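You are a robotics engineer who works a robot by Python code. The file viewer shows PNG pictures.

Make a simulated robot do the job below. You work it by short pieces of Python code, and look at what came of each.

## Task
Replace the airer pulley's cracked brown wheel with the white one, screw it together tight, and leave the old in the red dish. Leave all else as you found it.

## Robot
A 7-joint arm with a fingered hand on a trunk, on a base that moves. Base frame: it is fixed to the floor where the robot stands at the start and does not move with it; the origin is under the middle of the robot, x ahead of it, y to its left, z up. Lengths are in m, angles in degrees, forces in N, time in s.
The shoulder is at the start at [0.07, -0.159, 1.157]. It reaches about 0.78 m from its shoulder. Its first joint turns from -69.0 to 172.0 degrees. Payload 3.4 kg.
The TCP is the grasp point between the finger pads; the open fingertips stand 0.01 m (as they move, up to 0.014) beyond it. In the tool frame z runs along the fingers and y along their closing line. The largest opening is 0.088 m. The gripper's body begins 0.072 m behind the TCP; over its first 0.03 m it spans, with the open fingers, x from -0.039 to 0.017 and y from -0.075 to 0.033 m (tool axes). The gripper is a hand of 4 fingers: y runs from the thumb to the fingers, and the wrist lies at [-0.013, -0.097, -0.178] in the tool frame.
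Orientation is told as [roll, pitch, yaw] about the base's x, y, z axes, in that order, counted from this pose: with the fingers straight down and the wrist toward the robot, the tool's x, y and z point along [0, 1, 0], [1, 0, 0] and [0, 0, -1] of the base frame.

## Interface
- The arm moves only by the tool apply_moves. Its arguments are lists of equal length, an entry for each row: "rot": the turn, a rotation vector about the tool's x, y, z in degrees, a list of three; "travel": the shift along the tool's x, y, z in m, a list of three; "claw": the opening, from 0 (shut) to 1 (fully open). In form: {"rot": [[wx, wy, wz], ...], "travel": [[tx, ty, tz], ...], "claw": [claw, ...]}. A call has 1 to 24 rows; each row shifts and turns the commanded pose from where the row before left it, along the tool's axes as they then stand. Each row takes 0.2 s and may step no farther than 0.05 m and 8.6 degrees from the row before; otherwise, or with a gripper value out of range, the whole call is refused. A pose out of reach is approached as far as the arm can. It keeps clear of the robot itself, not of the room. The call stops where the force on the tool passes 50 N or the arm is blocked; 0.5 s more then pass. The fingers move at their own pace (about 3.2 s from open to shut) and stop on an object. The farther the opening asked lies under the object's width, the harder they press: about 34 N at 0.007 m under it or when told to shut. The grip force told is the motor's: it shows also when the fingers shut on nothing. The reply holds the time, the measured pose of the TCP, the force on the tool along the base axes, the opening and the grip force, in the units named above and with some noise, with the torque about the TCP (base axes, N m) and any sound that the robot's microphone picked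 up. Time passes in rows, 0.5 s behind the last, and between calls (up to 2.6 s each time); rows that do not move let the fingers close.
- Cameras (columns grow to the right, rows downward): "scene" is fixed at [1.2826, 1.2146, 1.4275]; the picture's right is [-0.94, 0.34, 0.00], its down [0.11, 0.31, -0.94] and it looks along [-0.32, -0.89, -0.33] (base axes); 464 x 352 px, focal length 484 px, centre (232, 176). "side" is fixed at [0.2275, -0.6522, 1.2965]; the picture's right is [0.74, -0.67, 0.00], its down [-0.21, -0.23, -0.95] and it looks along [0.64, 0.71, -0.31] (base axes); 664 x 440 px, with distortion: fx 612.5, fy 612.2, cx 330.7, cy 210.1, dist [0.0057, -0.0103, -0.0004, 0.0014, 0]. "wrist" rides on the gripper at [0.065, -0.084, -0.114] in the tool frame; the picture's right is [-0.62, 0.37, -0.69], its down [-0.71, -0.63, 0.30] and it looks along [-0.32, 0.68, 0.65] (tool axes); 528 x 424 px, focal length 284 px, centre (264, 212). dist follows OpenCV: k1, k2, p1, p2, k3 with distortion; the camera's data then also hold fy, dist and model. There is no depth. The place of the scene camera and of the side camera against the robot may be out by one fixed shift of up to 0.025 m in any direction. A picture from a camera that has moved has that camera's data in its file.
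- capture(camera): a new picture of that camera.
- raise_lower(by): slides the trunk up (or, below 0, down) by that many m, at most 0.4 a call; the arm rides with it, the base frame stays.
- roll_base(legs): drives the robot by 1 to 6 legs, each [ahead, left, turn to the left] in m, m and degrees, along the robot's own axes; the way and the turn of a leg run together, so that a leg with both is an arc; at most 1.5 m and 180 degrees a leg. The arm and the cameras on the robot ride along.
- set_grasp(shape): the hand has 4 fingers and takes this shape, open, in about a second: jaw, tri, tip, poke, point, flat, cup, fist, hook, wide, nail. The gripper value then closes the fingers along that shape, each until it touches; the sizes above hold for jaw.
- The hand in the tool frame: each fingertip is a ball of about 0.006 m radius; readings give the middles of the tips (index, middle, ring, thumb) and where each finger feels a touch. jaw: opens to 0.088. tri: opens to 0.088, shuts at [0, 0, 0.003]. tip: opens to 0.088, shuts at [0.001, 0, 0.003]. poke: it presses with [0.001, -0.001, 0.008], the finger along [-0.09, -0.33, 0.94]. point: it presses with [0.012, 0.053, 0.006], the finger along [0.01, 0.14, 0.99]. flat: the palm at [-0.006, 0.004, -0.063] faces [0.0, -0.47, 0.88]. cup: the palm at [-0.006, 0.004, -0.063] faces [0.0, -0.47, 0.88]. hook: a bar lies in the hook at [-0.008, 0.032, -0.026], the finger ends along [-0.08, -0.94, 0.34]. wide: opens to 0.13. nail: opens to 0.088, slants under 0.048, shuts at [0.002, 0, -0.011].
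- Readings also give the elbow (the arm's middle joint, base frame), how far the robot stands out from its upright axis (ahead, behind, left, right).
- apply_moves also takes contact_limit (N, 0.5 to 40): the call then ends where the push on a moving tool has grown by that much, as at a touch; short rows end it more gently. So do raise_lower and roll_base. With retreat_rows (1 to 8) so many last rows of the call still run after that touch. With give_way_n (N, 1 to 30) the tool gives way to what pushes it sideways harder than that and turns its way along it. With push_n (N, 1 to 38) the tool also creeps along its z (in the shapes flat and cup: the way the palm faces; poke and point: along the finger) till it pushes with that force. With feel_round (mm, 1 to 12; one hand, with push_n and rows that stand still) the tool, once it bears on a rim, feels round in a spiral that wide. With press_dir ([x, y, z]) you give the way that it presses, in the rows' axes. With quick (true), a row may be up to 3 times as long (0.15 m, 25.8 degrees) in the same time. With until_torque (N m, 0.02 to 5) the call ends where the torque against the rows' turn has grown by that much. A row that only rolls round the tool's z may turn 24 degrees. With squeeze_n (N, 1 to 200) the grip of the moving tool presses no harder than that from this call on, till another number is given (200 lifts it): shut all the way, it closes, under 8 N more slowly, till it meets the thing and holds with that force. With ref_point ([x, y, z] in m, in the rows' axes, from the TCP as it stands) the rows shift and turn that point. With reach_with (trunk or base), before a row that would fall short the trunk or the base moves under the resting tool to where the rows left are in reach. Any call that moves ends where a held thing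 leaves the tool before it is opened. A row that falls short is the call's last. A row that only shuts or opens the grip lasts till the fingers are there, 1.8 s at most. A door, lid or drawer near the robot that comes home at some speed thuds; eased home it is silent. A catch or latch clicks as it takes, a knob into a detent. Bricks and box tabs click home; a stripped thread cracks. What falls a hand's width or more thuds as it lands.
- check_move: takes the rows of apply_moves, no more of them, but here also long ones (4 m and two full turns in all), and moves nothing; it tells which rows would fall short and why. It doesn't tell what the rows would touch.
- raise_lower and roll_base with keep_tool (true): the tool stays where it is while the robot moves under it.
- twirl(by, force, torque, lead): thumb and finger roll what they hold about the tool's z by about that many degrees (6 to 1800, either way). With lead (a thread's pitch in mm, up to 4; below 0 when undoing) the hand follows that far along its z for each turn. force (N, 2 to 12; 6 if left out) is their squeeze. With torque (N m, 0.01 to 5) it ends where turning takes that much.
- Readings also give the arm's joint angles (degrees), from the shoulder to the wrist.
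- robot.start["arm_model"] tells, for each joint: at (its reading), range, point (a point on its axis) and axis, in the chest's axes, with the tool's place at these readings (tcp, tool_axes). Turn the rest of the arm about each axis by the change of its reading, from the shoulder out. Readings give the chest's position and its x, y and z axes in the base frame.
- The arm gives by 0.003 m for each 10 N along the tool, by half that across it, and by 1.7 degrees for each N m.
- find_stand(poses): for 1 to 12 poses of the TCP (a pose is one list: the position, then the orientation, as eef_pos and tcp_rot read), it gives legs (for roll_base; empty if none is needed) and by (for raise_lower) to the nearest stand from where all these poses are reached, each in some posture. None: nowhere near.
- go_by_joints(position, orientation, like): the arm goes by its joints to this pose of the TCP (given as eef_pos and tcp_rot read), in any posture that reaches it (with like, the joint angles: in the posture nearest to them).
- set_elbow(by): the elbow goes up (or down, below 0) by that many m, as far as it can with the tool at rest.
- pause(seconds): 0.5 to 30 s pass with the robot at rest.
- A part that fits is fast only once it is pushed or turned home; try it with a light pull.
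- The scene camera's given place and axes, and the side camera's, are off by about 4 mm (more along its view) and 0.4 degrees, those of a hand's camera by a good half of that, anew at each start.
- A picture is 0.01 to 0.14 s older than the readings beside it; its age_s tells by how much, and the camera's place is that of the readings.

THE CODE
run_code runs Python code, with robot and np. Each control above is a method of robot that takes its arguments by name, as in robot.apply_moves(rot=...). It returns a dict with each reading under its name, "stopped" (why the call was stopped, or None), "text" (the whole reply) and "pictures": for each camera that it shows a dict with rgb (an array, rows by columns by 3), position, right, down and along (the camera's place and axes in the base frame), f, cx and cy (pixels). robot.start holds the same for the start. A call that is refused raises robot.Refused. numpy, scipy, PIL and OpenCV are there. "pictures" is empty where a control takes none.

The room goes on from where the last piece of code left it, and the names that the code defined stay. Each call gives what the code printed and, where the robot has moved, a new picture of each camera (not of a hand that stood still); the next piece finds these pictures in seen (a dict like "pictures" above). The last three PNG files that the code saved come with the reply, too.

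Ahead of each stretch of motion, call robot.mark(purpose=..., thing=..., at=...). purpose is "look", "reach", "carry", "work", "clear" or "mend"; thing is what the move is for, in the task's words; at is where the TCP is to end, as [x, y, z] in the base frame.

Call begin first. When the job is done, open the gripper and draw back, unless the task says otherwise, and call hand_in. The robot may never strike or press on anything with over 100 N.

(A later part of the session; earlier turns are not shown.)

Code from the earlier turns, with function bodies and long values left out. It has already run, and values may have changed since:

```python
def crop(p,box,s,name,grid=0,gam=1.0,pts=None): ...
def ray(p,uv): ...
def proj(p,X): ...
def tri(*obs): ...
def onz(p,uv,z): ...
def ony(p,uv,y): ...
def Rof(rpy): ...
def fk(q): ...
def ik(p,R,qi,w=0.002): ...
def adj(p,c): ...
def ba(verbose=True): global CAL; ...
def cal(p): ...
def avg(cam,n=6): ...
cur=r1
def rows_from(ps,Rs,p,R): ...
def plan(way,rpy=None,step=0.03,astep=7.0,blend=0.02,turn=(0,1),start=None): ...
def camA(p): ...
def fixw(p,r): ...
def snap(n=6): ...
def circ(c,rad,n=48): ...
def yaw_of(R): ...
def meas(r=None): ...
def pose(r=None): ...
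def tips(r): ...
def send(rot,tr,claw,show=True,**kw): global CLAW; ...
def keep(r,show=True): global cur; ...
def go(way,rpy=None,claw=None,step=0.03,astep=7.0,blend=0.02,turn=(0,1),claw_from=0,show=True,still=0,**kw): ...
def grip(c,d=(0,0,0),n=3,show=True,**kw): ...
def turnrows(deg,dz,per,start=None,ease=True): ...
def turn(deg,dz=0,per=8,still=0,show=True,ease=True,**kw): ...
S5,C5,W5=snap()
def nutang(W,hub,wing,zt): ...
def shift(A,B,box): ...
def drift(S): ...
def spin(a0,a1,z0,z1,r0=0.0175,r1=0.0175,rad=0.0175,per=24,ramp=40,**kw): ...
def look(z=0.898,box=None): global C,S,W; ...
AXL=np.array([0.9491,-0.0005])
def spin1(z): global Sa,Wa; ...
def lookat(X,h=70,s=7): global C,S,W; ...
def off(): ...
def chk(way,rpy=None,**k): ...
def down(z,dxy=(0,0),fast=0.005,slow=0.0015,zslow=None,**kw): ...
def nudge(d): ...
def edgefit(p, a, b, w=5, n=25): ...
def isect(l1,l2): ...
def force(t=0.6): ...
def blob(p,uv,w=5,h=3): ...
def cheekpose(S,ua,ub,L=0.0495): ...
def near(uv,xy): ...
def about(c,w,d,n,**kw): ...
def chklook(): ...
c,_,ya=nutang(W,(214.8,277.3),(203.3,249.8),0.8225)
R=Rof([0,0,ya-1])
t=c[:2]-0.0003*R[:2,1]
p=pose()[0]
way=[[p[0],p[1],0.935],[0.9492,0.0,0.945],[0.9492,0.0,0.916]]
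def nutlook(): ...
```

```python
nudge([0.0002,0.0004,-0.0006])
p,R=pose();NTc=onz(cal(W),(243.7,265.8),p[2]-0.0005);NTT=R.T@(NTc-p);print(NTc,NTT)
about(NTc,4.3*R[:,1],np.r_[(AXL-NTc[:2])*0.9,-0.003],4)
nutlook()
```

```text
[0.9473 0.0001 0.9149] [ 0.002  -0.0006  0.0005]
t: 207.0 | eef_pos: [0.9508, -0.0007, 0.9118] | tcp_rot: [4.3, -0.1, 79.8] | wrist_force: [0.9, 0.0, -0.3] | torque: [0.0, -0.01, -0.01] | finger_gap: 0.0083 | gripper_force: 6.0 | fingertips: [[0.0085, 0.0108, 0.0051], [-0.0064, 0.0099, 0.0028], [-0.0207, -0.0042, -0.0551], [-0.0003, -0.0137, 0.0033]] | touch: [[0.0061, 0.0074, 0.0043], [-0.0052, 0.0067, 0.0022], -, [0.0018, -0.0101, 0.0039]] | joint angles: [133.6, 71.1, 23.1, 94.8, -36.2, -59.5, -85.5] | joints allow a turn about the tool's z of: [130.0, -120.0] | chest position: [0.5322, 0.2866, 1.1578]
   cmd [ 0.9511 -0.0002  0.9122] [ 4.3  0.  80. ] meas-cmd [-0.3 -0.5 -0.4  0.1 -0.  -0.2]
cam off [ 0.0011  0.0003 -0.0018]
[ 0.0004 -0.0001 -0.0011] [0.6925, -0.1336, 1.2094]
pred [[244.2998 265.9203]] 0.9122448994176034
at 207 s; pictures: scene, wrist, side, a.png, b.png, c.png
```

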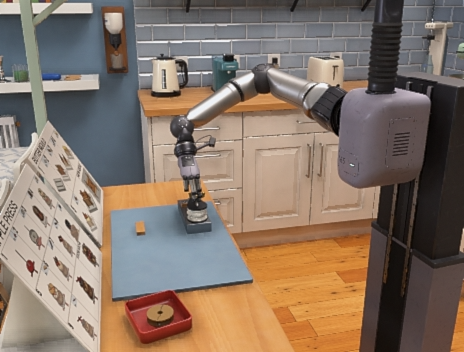

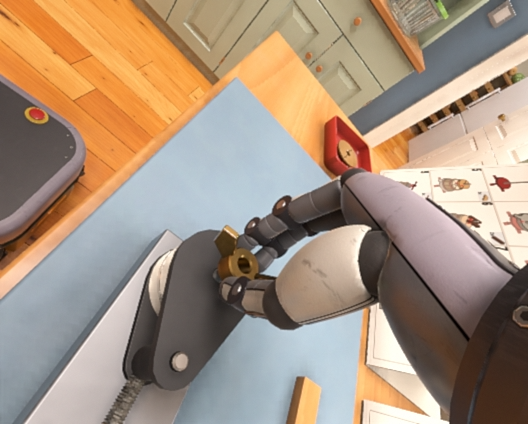

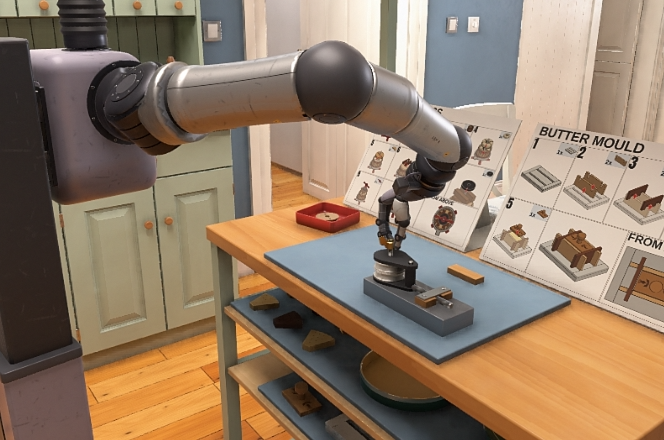

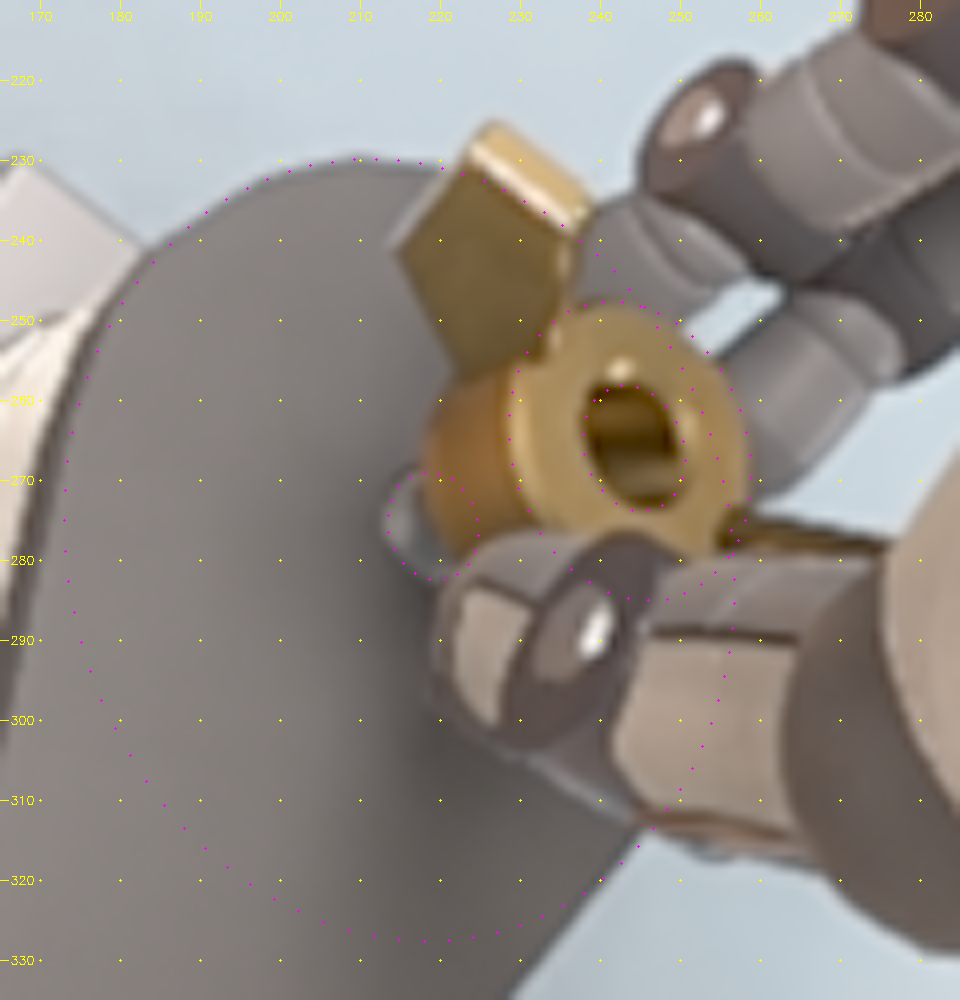

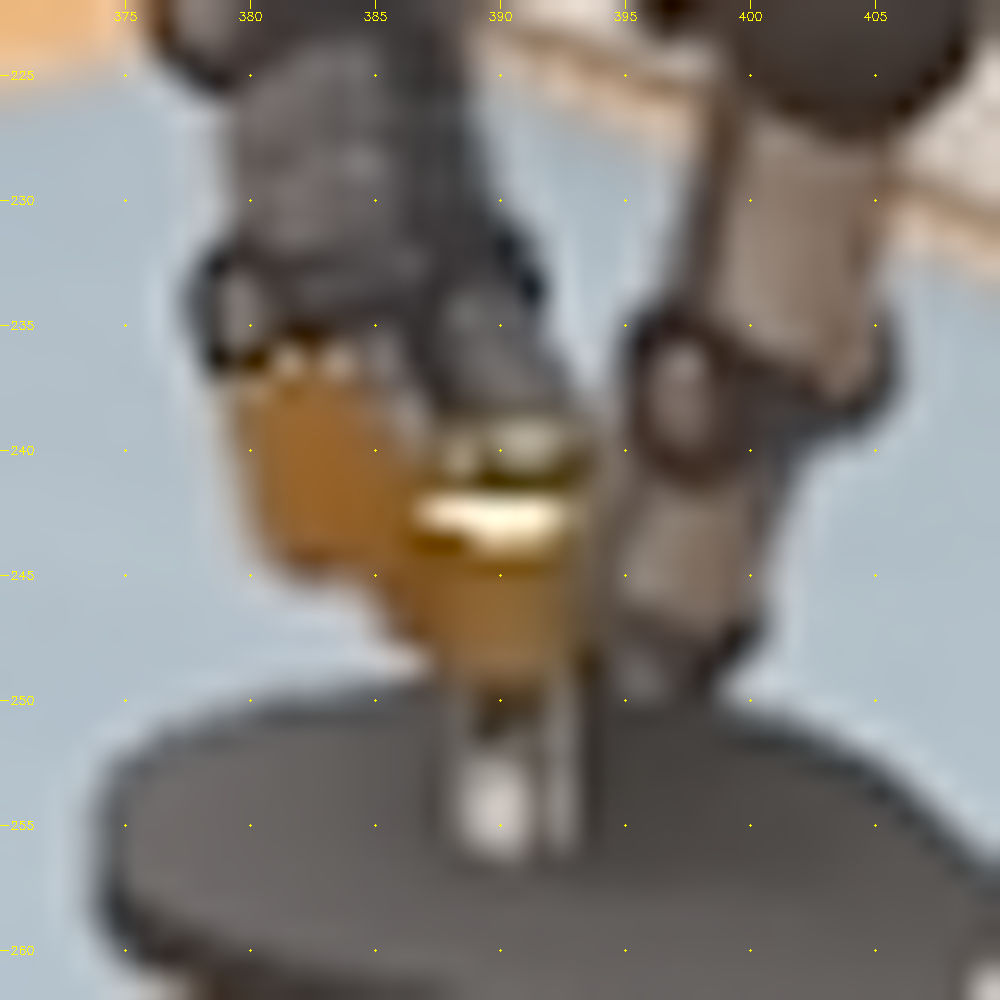

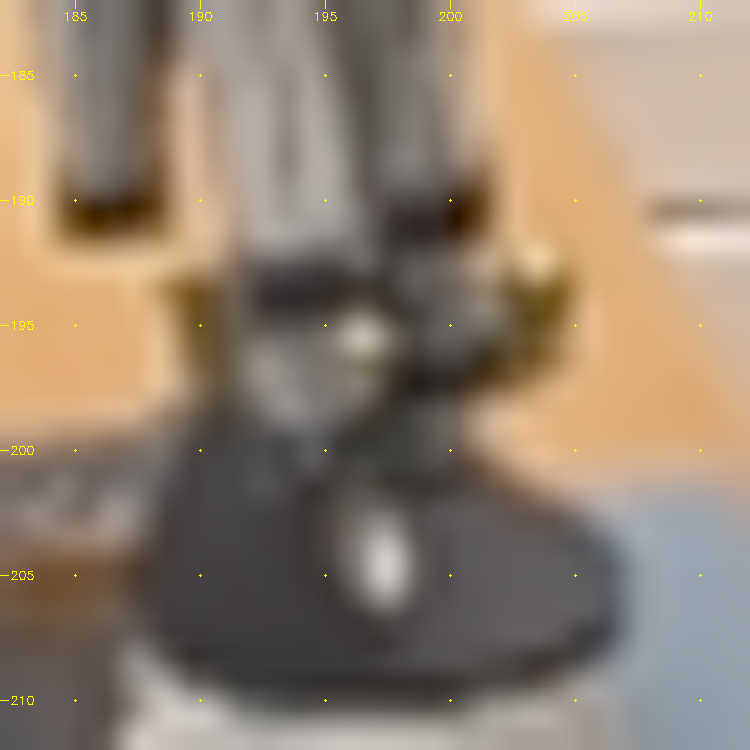

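```python
down(0.901,(0.0002,0),fast=0.001,slow=0.001,contact_limit=2.5)
F=force()
nutlook()
```

```text
t: 209.7 | eef_pos: [0.952, -0.0002, 0.9036] | tcp_rot: [4.3, -0.1, 79.7] | wrist_force: [-0.8, -0.2, 1.5] | torque: [-0.01, 0.0, -0.03] | finger_gap: 0.007 | gripper_force: 6.2 | fingertips: [[0.0084, 0.0106, 0.0049], [-0.0071, 0.0099, 0.0036], [-0.0207, -0.0042, -0.0551], [0.0003, -0.0132, 0.0031]] | touch: [[0.0082, 0.0085, 0.0046], [-0.0039, 0.0057, 0.0043], -, [0.0025, -0.0103, 0.0043]] | joint angles: [131.7, 70.5, 23.5, 94.1, -35.3, -58.5, -86.8] | joints allow a turn about the tool's z of: [60.0, -120.0] | chest position: [0.5322, 0.2867, 1.1578] | stopped in row 11: the force on the tool changed by as much as was asked; the commanded pose now lies on the row's line, as far along as the tool got
   cmd [ 0.9513 -0.0002  0.9036] [ 4.3  0.  80. ] meas-cmd [ 0.7 -0.   0.   0.1 -0.  -0.3]
mean F [-0.57, 0.13, 1.11] T [0.03, -0.01, -0.01] [0.952, -0.0001, 0.9037]
cam off [ 0.0007  0.001  -0.0003]
[ 0.0007  0.0006 -0.0001] [0.6962, -0.1333, 1.2081]
pred [[244.022  265.7373]] 0.9035948994176034
at 210 s; pictures: scene, wrist, side, a.png, b.png, c.png
```

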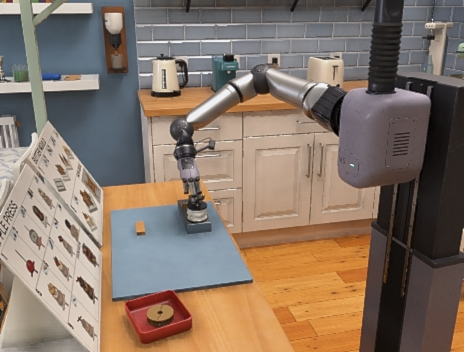

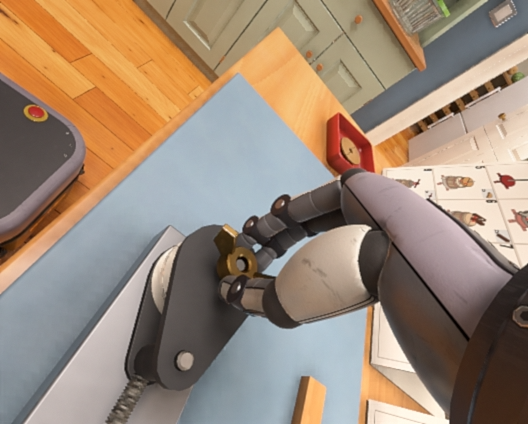

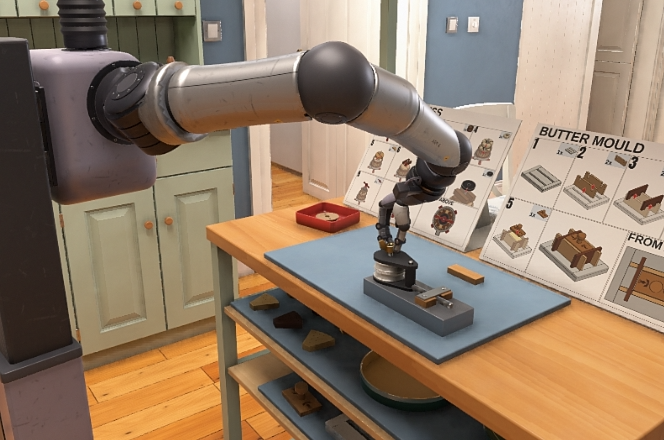

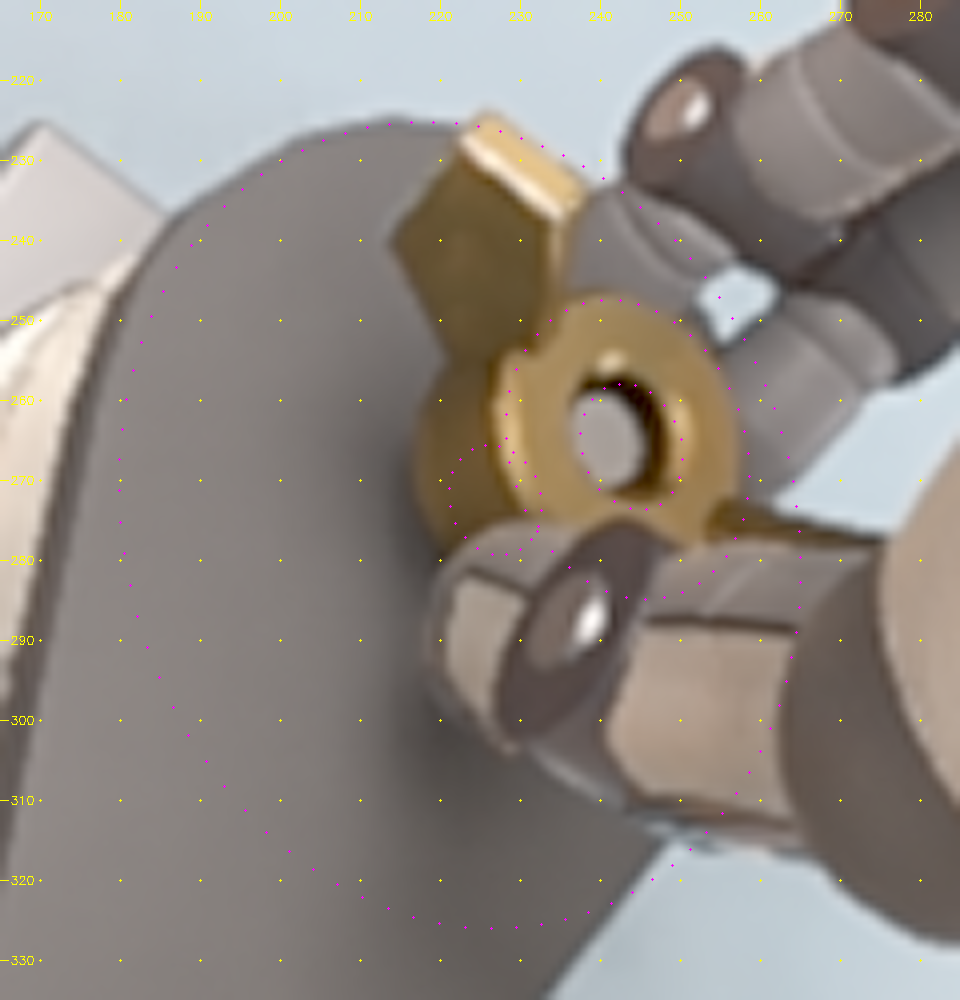

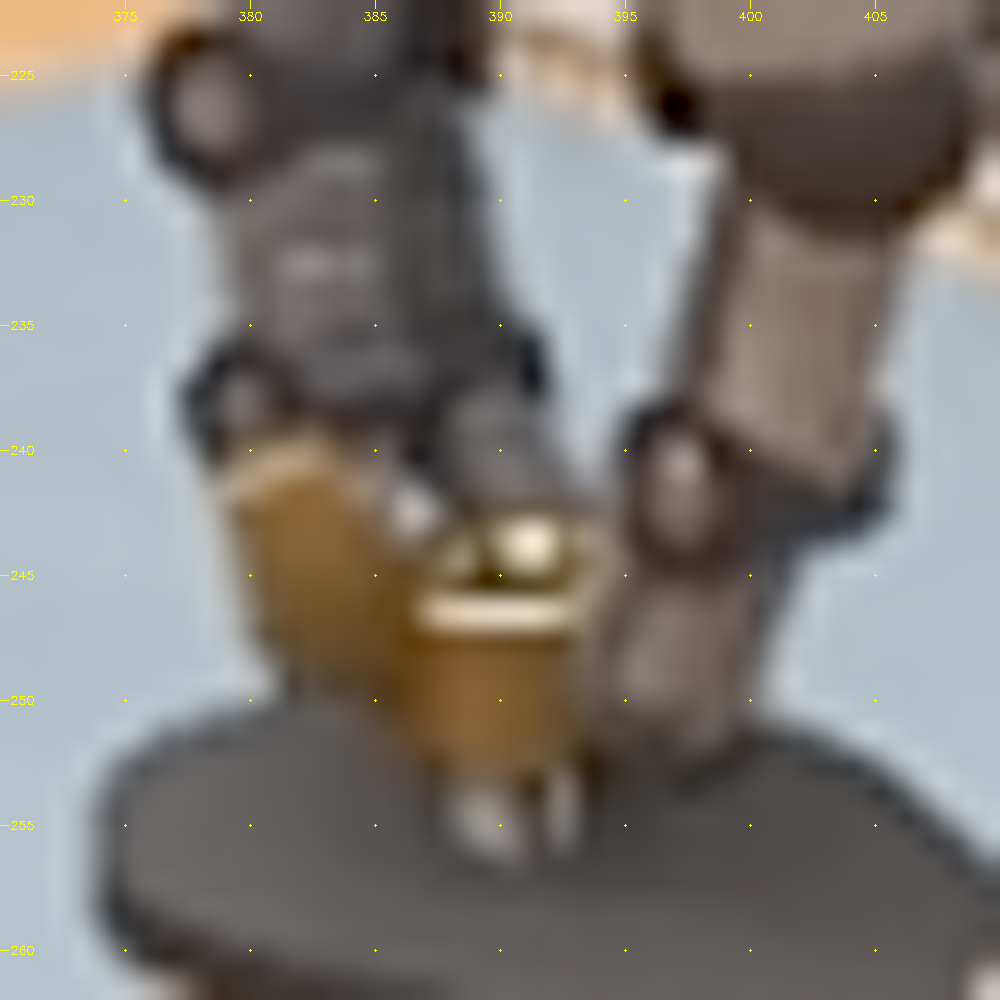

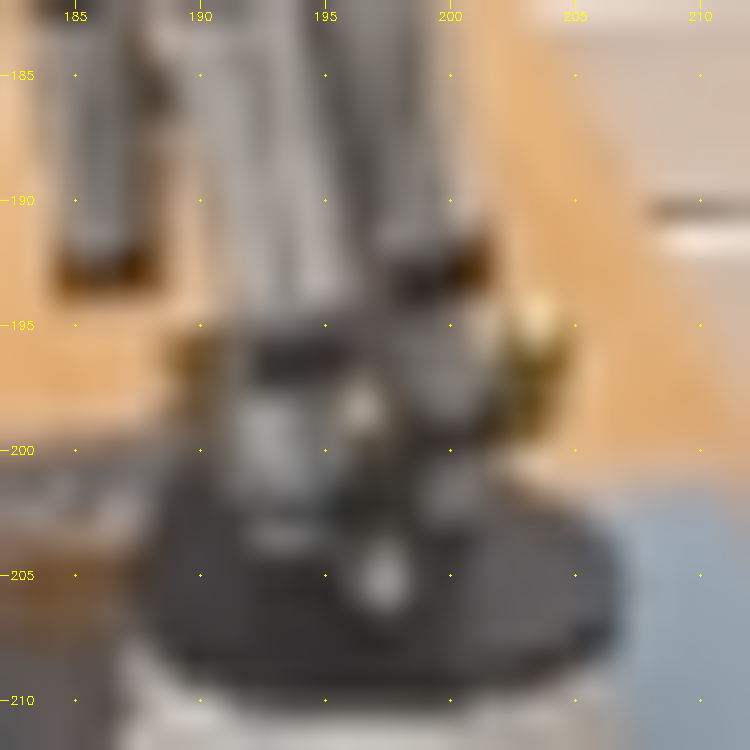

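```python
nudge([0.0004,0.0001,0])
robot.mark(purpose="work",thing="wing nut",at=[0.949,-0.003,0.903])
rot,tr=turnrows(-105,-0.0009,8);print(robot.check_move(rot=rot,travel=tr,claw=[0]*len(rot))['text'])
turn(-105,-0.0009,8,still=3,until_torque=0.25)
nutlook()
```

```text
every row is in reach
fingertips at the last pose, as now bent (base frame): [[0.963, 0.0, 0.898], [0.955, -0.014, 0.898], [0.935, -0.025, 0.956], [0.937, 0.003, 0.9]]
t: 214.8 | eef_pos: [0.9474, -0.0051, 0.9032] | tcp_rot: [4.5, -0.1, -25.1] | wrist_force: [-0.4, 0.5, 1.6] | mean force: [-0.91, 0.17, 1.43] | torque: [0.0, 0.03, 0.07] | finger_gap: 0.0087 | gripper_force: 7.4 | fingertips: [[0.0086, 0.0114, 0.0042], [-0.0078, 0.0089, 0.0027], [-0.0207, -0.0042, -0.0551], [-0.0002, -0.0137, 0.0025]] | touch: [[0.0065, 0.008, 0.0042], [-0.0035, 0.0059, 0.0044], -, [0.0021, -0.0109, 0.0032]] | joint angles: [145.8, 16.4, -19.6, 132.4, -5.0, 27.2, 5.9] | joints allow a turn about the tool's z of: [40.0, -50.0] | chest position: [0.5314, 0.2869, 1.1577]
   cmd [ 0.9488 -0.0031  0.9027] [  4.3   0.  -25. ] meas-cmd [-1.4 -2.   0.5  0.1 -0.2 -0.1]
cam off [-0.0008 -0.0017 -0.0004]
[-0.0011 -0.0019  0.    ] [0.7742, 0.0396, 1.362]
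pred [[243.4122 265.5295]] 0.9026948994176034
at 215 s; pictures: scene, wrist, side, a.png, b.png, c.png
```

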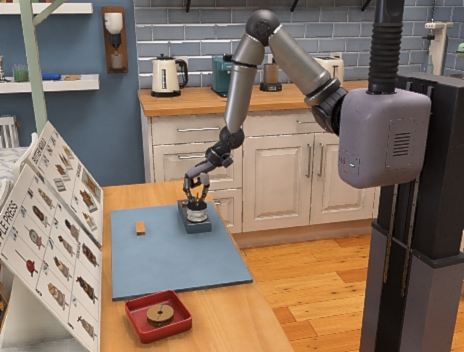

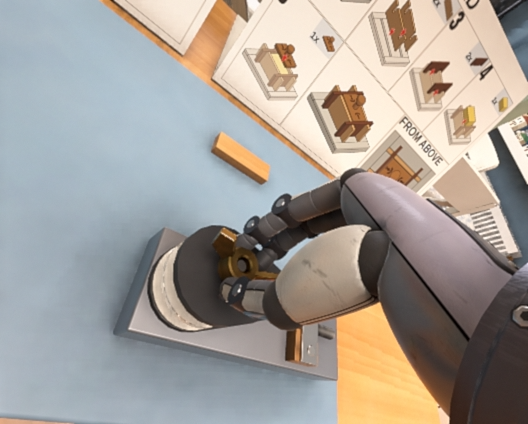

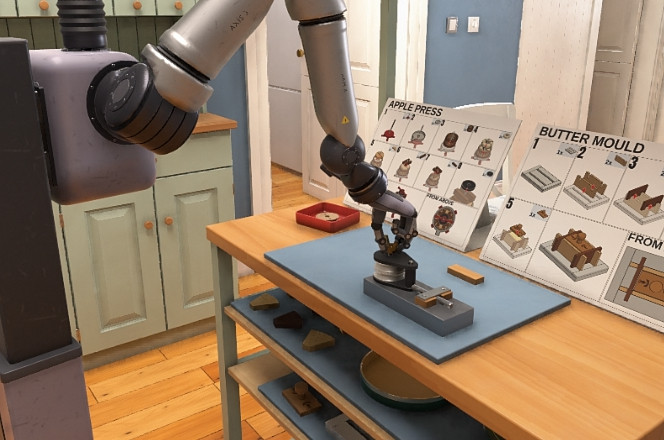

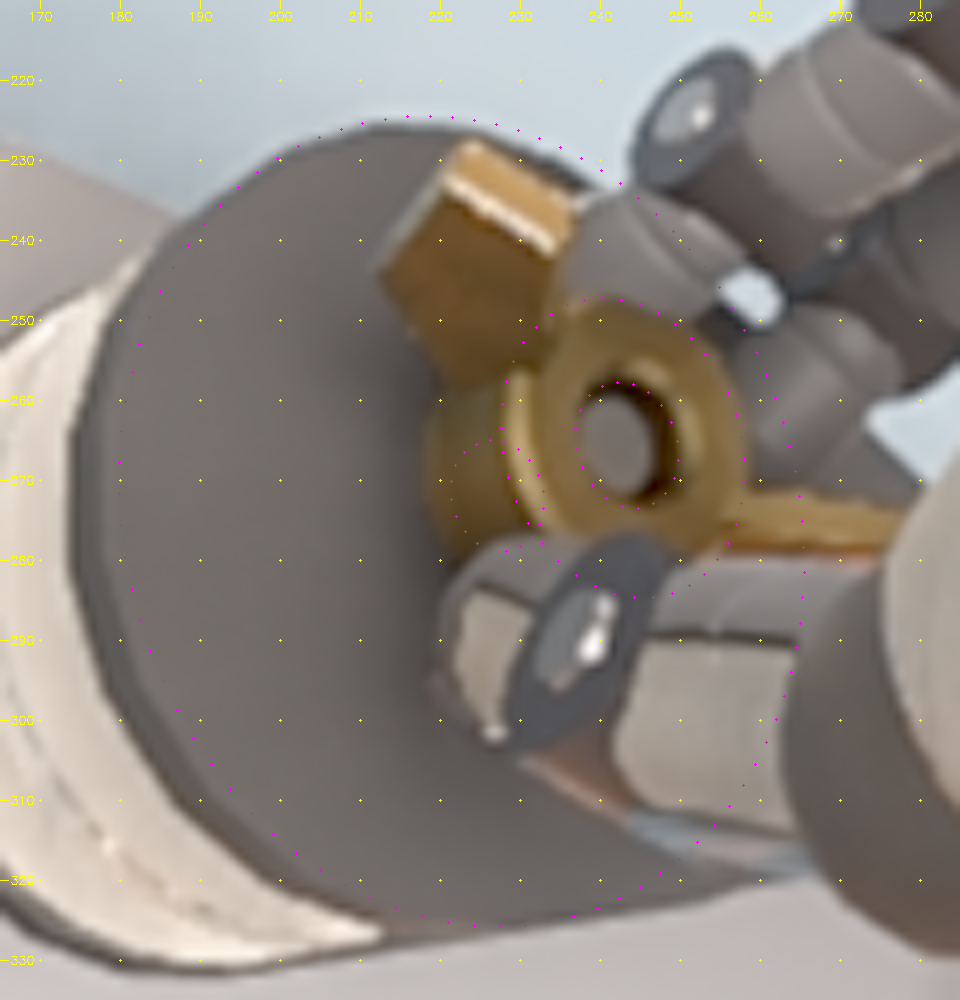

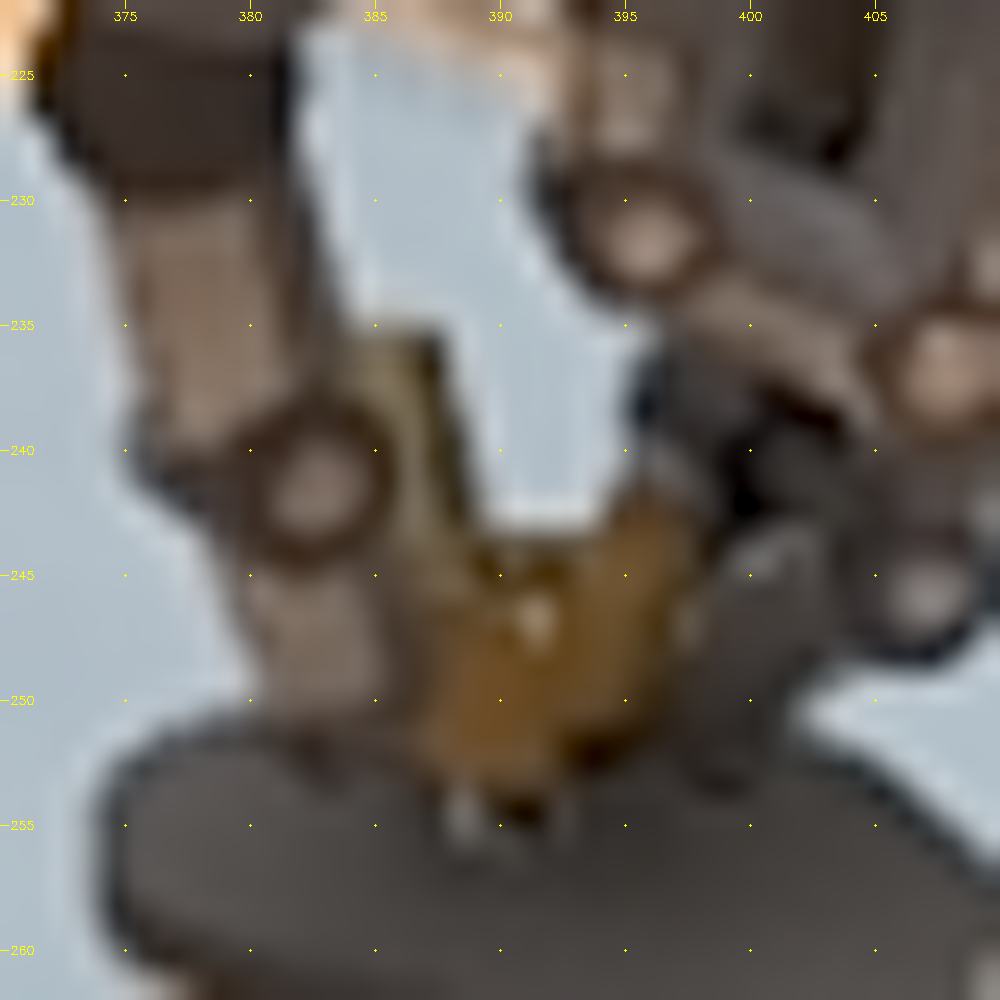

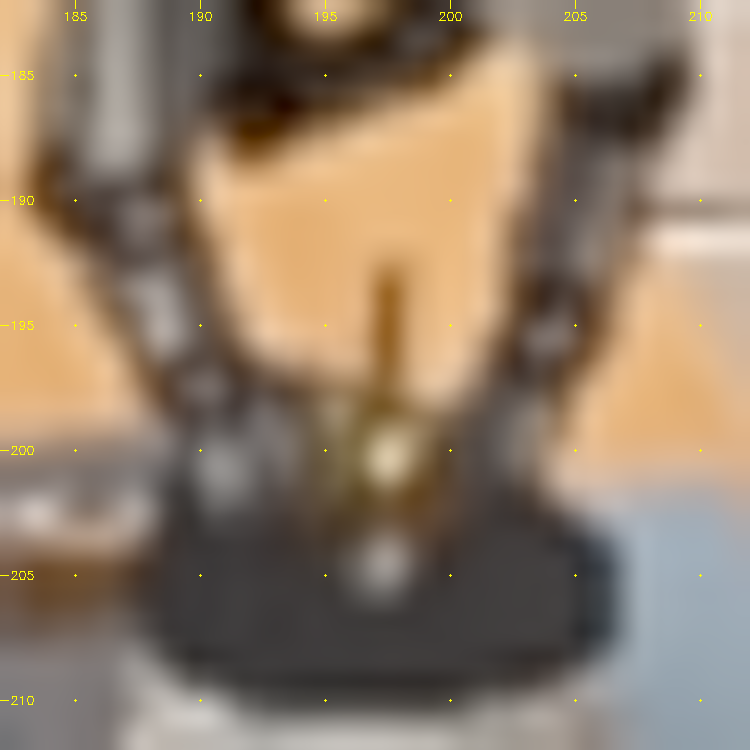

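```python
nudge([-0.0002,-0.0004,0])
robot.mark(purpose="work",thing="wing nut",at=[0.994,-0.02,0.908])
Rn=Rof([0,0,-5]);a=np.radians(150)
tgt=np.r_[AXL+0.019*np.array([np.cos(a),np.sin(a)]),0.9075]-Rn@np.array([0,-0.038,0.002])
rot,tr=plan([tgt],[0,0,-5],step=0.0045,astep=4);print(len(rot))
send([[0,0,0]]*2+rot,[[0,0,-0.0001],[0,0,0.0001]]+tr,[0.7]*(2+len(rot)))
spin(150,-425,0.9075,0.9057,contact_limit=6)
look(0.901);drift(S)
```

```text
8
t: 218.4 | eef_pos: [0.9715, 0.0061, 0.9102] | tcp_rot: [0.2, 0.3, -5.3] | wrist_force: [-0.1, 0.5, -0.3] | torque: [-0.01, 0.01, 0.03] | finger_gap: 0.0632 | gripper_force: 0.1 | fingertips: [[0.0073, 0.0374, 0.0027], [-0.0079, 0.0353, 0.0041], [-0.0212, -0.0053, -0.0464], [0.0012, -0.0376, 0.0032]] | joint angles: [147.5, 21.2, -17.9, 126.7, -20.5, 19.5, -2.0] | joints allow a turn about the tool's z of: [50.0, -200.0] | chest position: [0.5324, 0.2857, 1.1568]
   cmd [0.9705 0.0057 0.9095] [ 0.  0. -5.] meas-cmd [ 1.   0.4  0.7  0.2  0.3 -0.3]
t: 226.0 | eef_pos: [0.9952, -0.0204, 0.9069] | tcp_rot: [0.2, 0.4, -5.4] | wrist_force: [2.1, 0.0, -0.8] | torque: [-0.04, 0.01, -0.03] | finger_gap: 0.0609 | gripper_force: 0.1 | fingertips: [[0.0073, 0.0374, 0.0027], [-0.0079, 0.0353, 0.0041], [-0.0212, -0.0053, -0.0464], [-0.0016, -0.0365, 0.0014]] | touch: [-, -, -, [-0.002, -0.0461, -0.0072]] | joint angles: [145.8, 26.3, -17.3, 118.8, -23.0, 14.2, -3.3] | joints allow a turn about the tool's z of: [50.0, -190.0] | chest position: [0.5329, 0.2856, 1.1567]
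   cmd [ 0.9944 -0.0197  0.9077] [ 0.  0. -5.] meas-cmd [ 0.8 -0.7 -0.8  0.2  0.4 -0.4]
cam off [ 0.0029 -0.0013 -0.0004]
block (array([-0.14,  0.28], dtype=float32), 0.97) mat corner (array([0.08, 0.25], dtype=float32), 0.973) board (array([0.01, 0.  ], dtype=float32), 1.0)
at 226 s; pictures: scene, wrist, side, a.png, b.png, c.png
```

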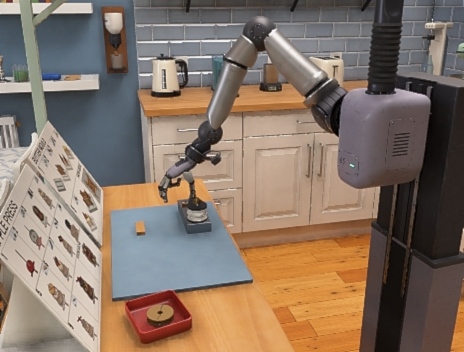

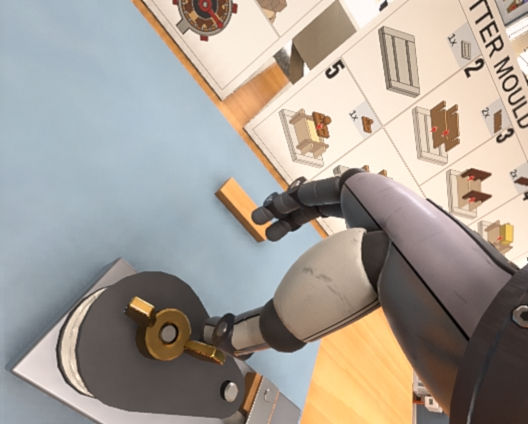

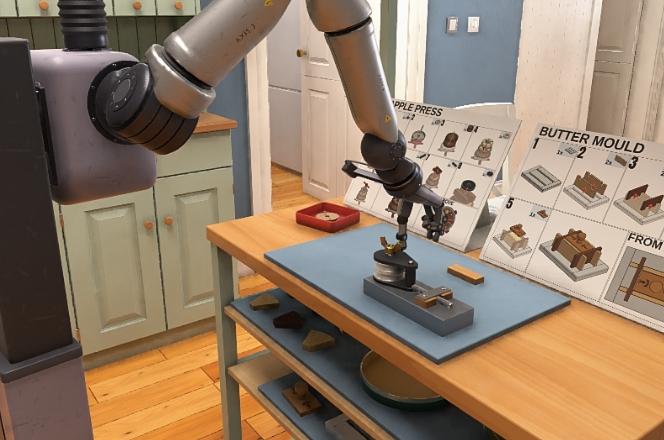

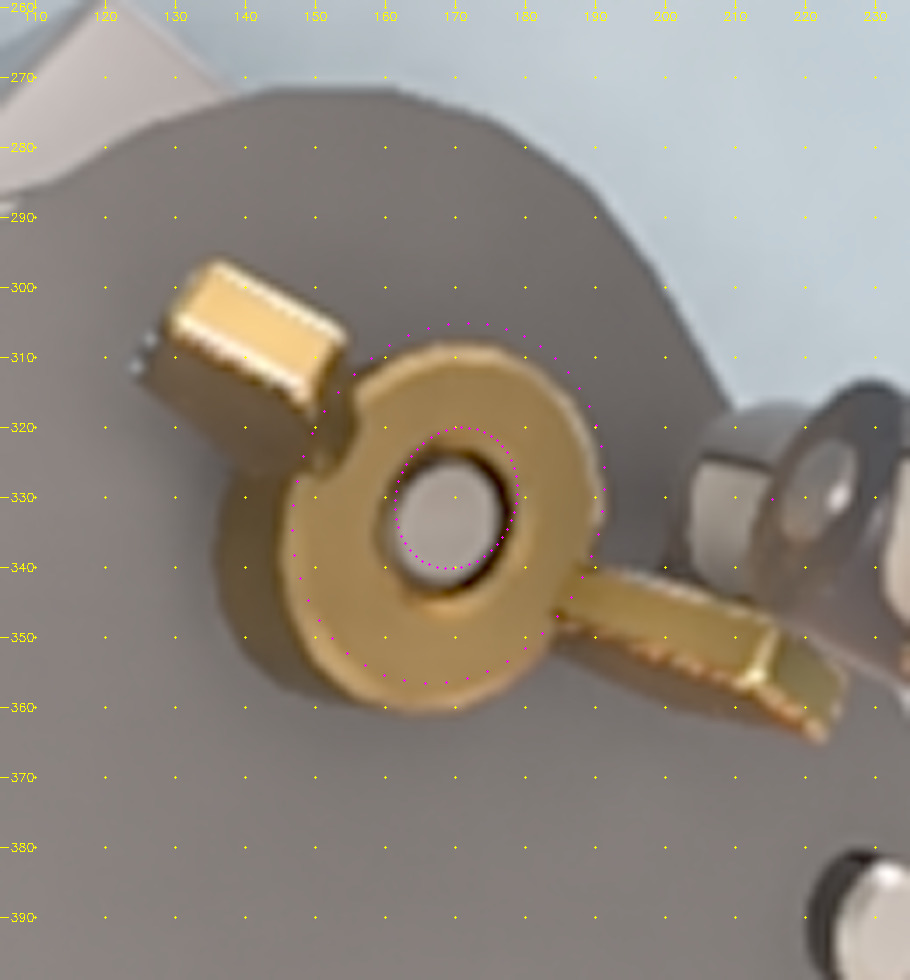

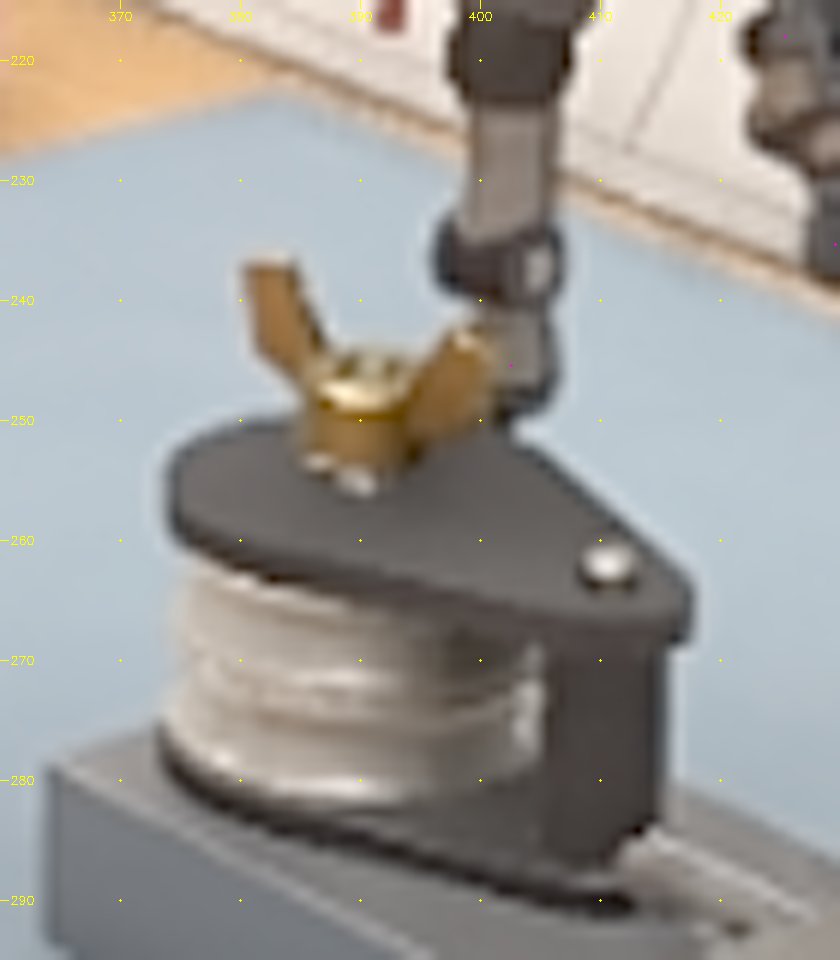

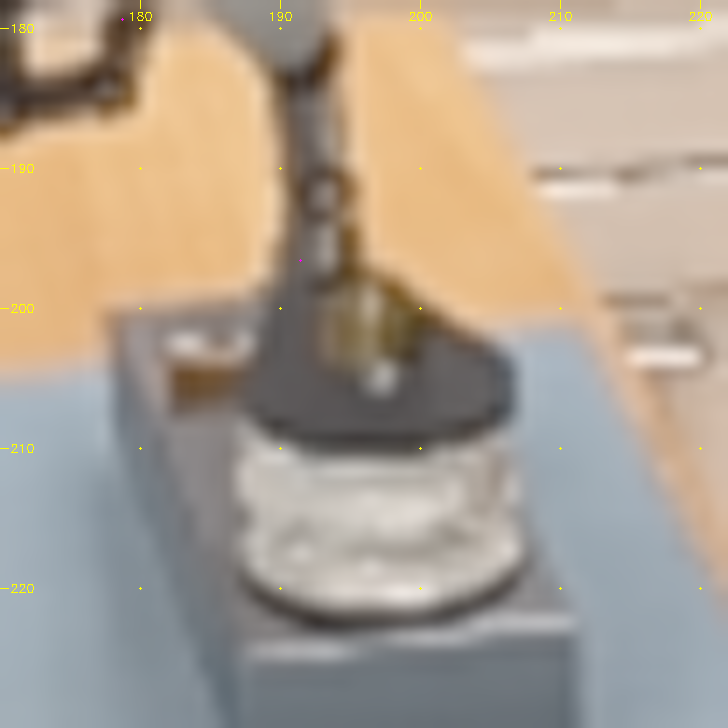

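```python
nudge([0.001,-0.0002,0])
r=spin(-425,-425-1080,0.9057,0.9020,contact_limit=6)
look(0.8975);drift(S)
```

```text
t: 233.8 | eef_pos: [0.9875, 0.0131, 0.9054] | tcp_rot: [0.3, 0.2, -5.4] | wrist_force: [-3.1, 1.1, 0.0] | torque: [0.01, 0.02, -0.03] | finger_gap: 0.0636 | gripper_force: 0.1 | fingertips: [[0.0073, 0.0374, 0.0027], [-0.0079, 0.0353, 0.0041], [-0.0212, -0.0053, -0.0464], [0.0025, -0.0376, 0.0025]] | touch: [-, -, -, [-0.0001, -0.0343, 0.0029]] | joint angles: [144.4, 20.1, -14.8, 123.3, -17.3, 18.5, -2.5] | joints allow a turn about the tool's z of: [40.0, -200.0] | chest position: [0.532, 0.2867, 1.1562]
   cmd [0.9903 0.0134 0.9057] [ 0.  0. -5.] meas-cmd [-2.8 -0.3 -0.3  0.3  0.2 -0.4]
t: 240.6 | eef_pos: [0.9942, -0.0197, 0.9019] | tcp_rot: [0.2, 0.1, -5.1] | wrist_force: [2.2, -0.3, -0.8] | torque: [-0.01, 0.02, -0.01] | finger_gap: 0.0604 | gripper_force: 0.1 | fingertips: [[0.0073, 0.0374, 0.0027], [-0.0079, 0.0353, 0.0041], [-0.0212, -0.0053, -0.0464], [-0.0023, -0.0347, 0.0021]] | touch: [-, -, -, [-0.0016, -0.0437, -0.009]] | joint angles: [145.0, 27.0, -16.9, 118.7, -22.0, 14.8, -5.0] | joints allow a turn about the tool's z of: [50.0, -190.0] | chest position: [0.5336, 0.2863, 1.1579]
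   cmd [ 0.9944 -0.0197  0.904 ] [ 0.  0. -5.] meas-cmd [-0.2 -0.  -2.1  0.2  0.1 -0.1]
cam off [ 0.0024 -0.0017 -0.0021]
block (array([-0.16,  0.26], dtype=float32), 0.97) mat corner (array([0.09, 0.25], dtype=float32), 0.973) board (array([0.01, 0.  ], dtype=float32), 1.0)
at 241 s; pictures: scene, wrist, side, a.png, b.png, c.png
```

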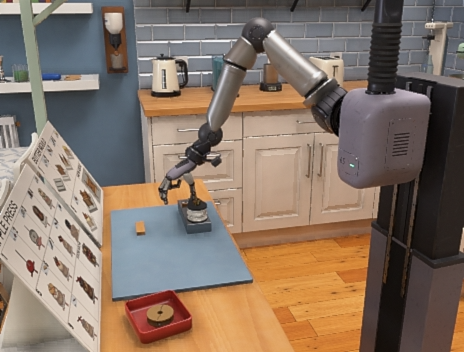

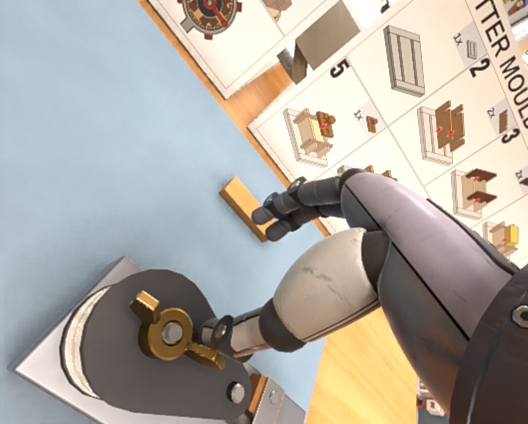

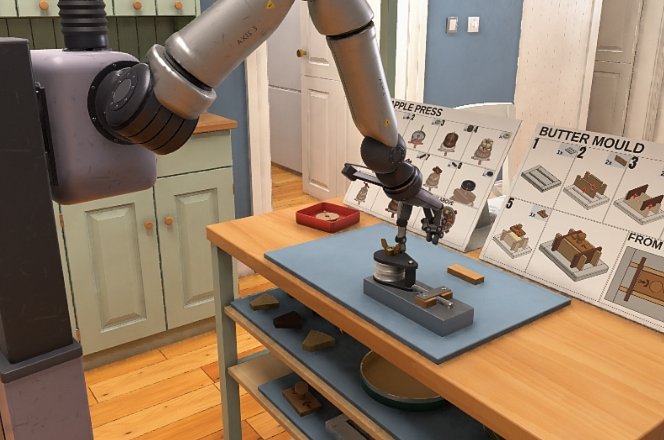

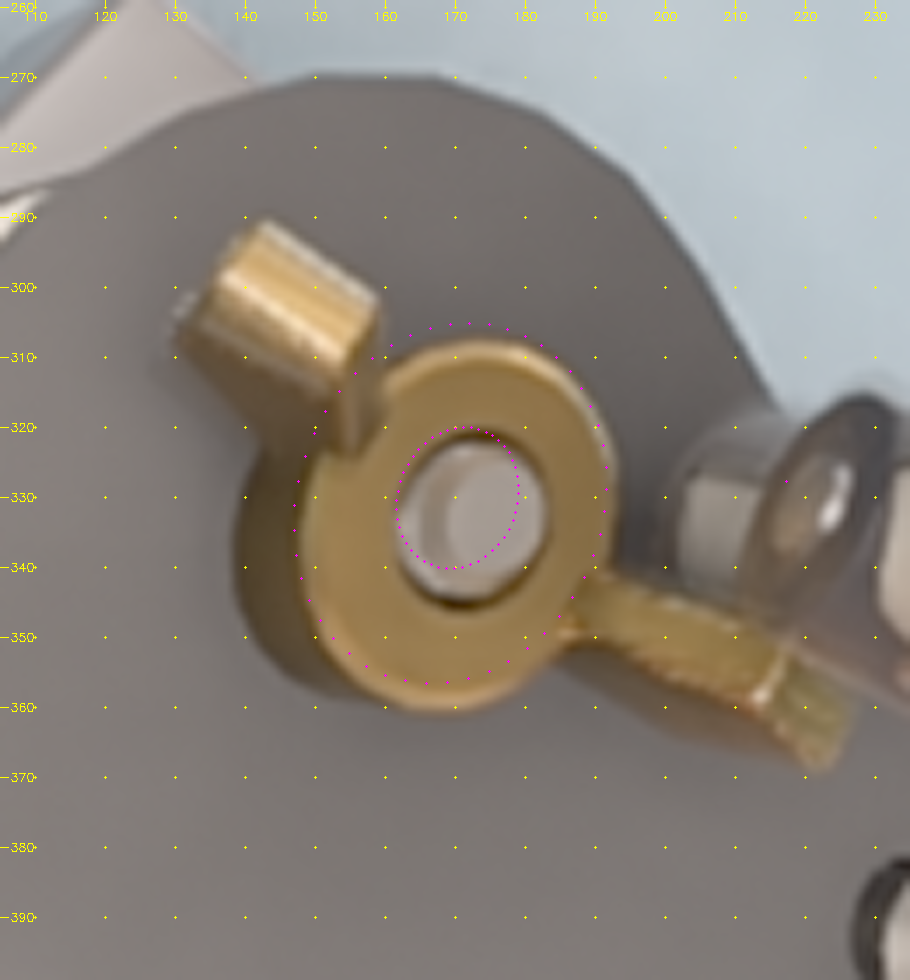

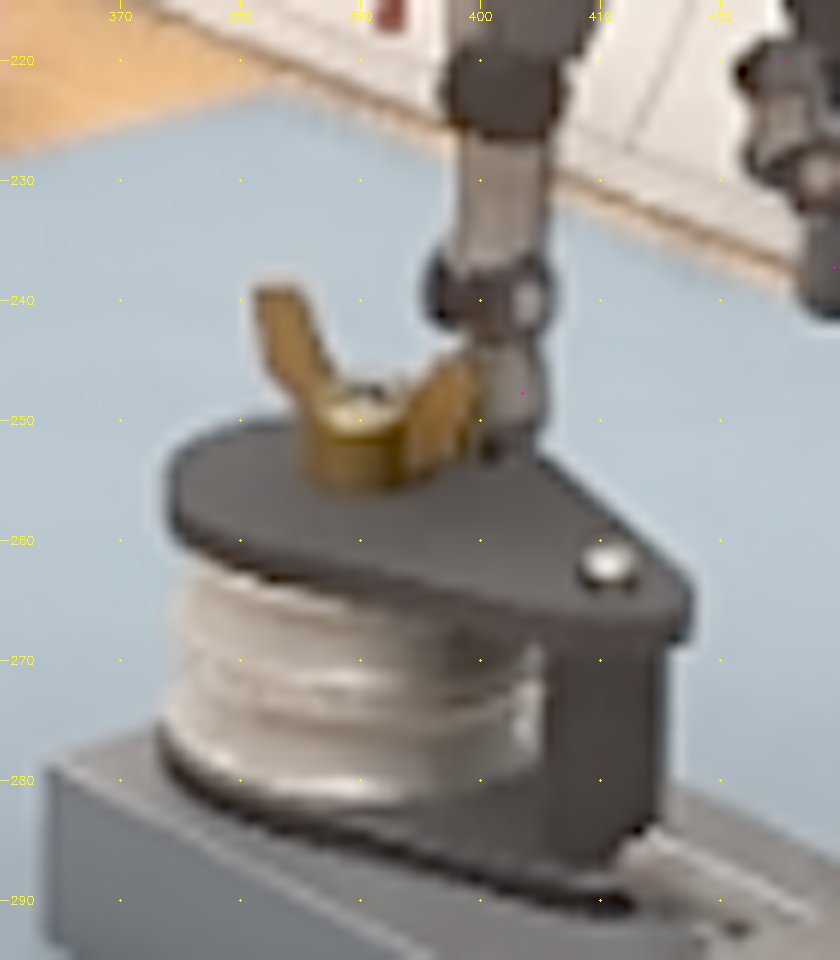

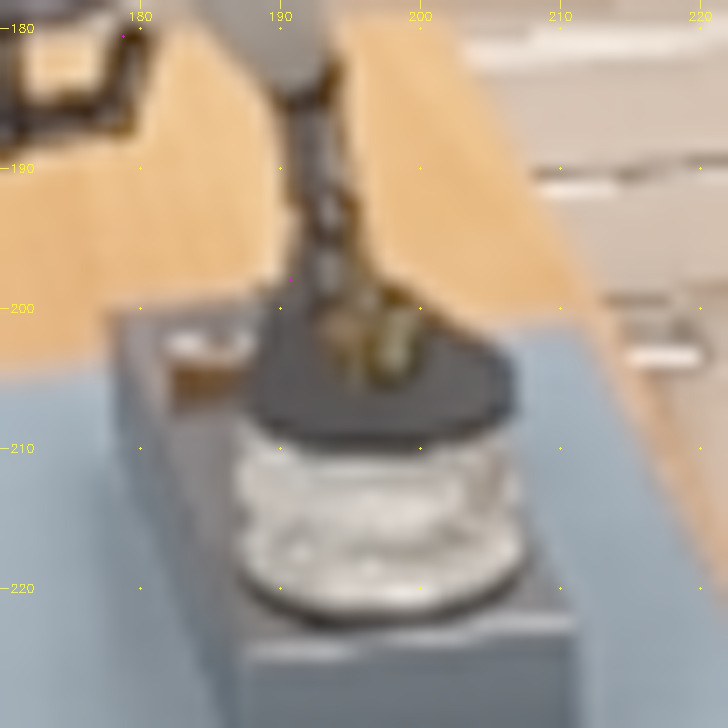

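```python
nudge([0.0003,0,-0.0008])
r=spin(295,295-240,0.9012,0.9008,per=10,contact_limit=5)
F=force()
look(0.8975);drift(S)
th=tips(cur)[3][:2]-AXL;print('thumb angle',np.degrees(np.arctan2(th[1],th[0])),np.linalg.norm(th))
```

```text
t: 244.1 | eef_pos: [0.9694, -0.0106, 0.9035] | tcp_rot: [0.2, 0.1, -4.6] | wrist_force: [1.5, -5.8, 0.6] | torque: [-0.01, 0.03, 0.19] | finger_gap: 0.0608 | gripper_force: 0.0 | fingertips: [[0.0073, 0.0374, 0.0027], [-0.0079, 0.0353, 0.0041], [-0.0212, -0.0053, -0.0464], [-0.0005, -0.0365, 0.0034]] | touch: [-, -, -, [0.0039, -0.0382, -0.0046]] | joint angles: [147.7, 25.7, -19.2, 125.2, -21.8, 18.9, -5.8] | joints allow a turn about the tool's z of: [50.0, -200.0] | chest position: [0.5325, 0.2851, 1.1584] | stopped in row 13: the force on the tool changed by as much as was asked; the commanded pose now lies on the row's line, as far along as the tool got
   cmd [ 0.9707 -0.0101  0.903 ] [ 0.  0. -5.] meas-cmd [-1.3 -0.5  0.5  0.2  0.1  0.4]
mean F [1.86, -6.62, 1.42] T [0.08, 0.08, 0.25] [0.9678, -0.0098, 0.9033]
cam off [-0.0023 -0.0023  0.0005]
block (array([-0.16,  0.34], dtype=float32), 0.953) mat corner (array([0.04, 0.24], dtype=float32), 0.977) board (array([ 0.01, -0.  ], dtype=float32), 1.0)
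thumb angle -154.84776115943552 0.01635132049372219
at 245 s; pictures: scene, wrist, side, a.png, b.png, c.png
```

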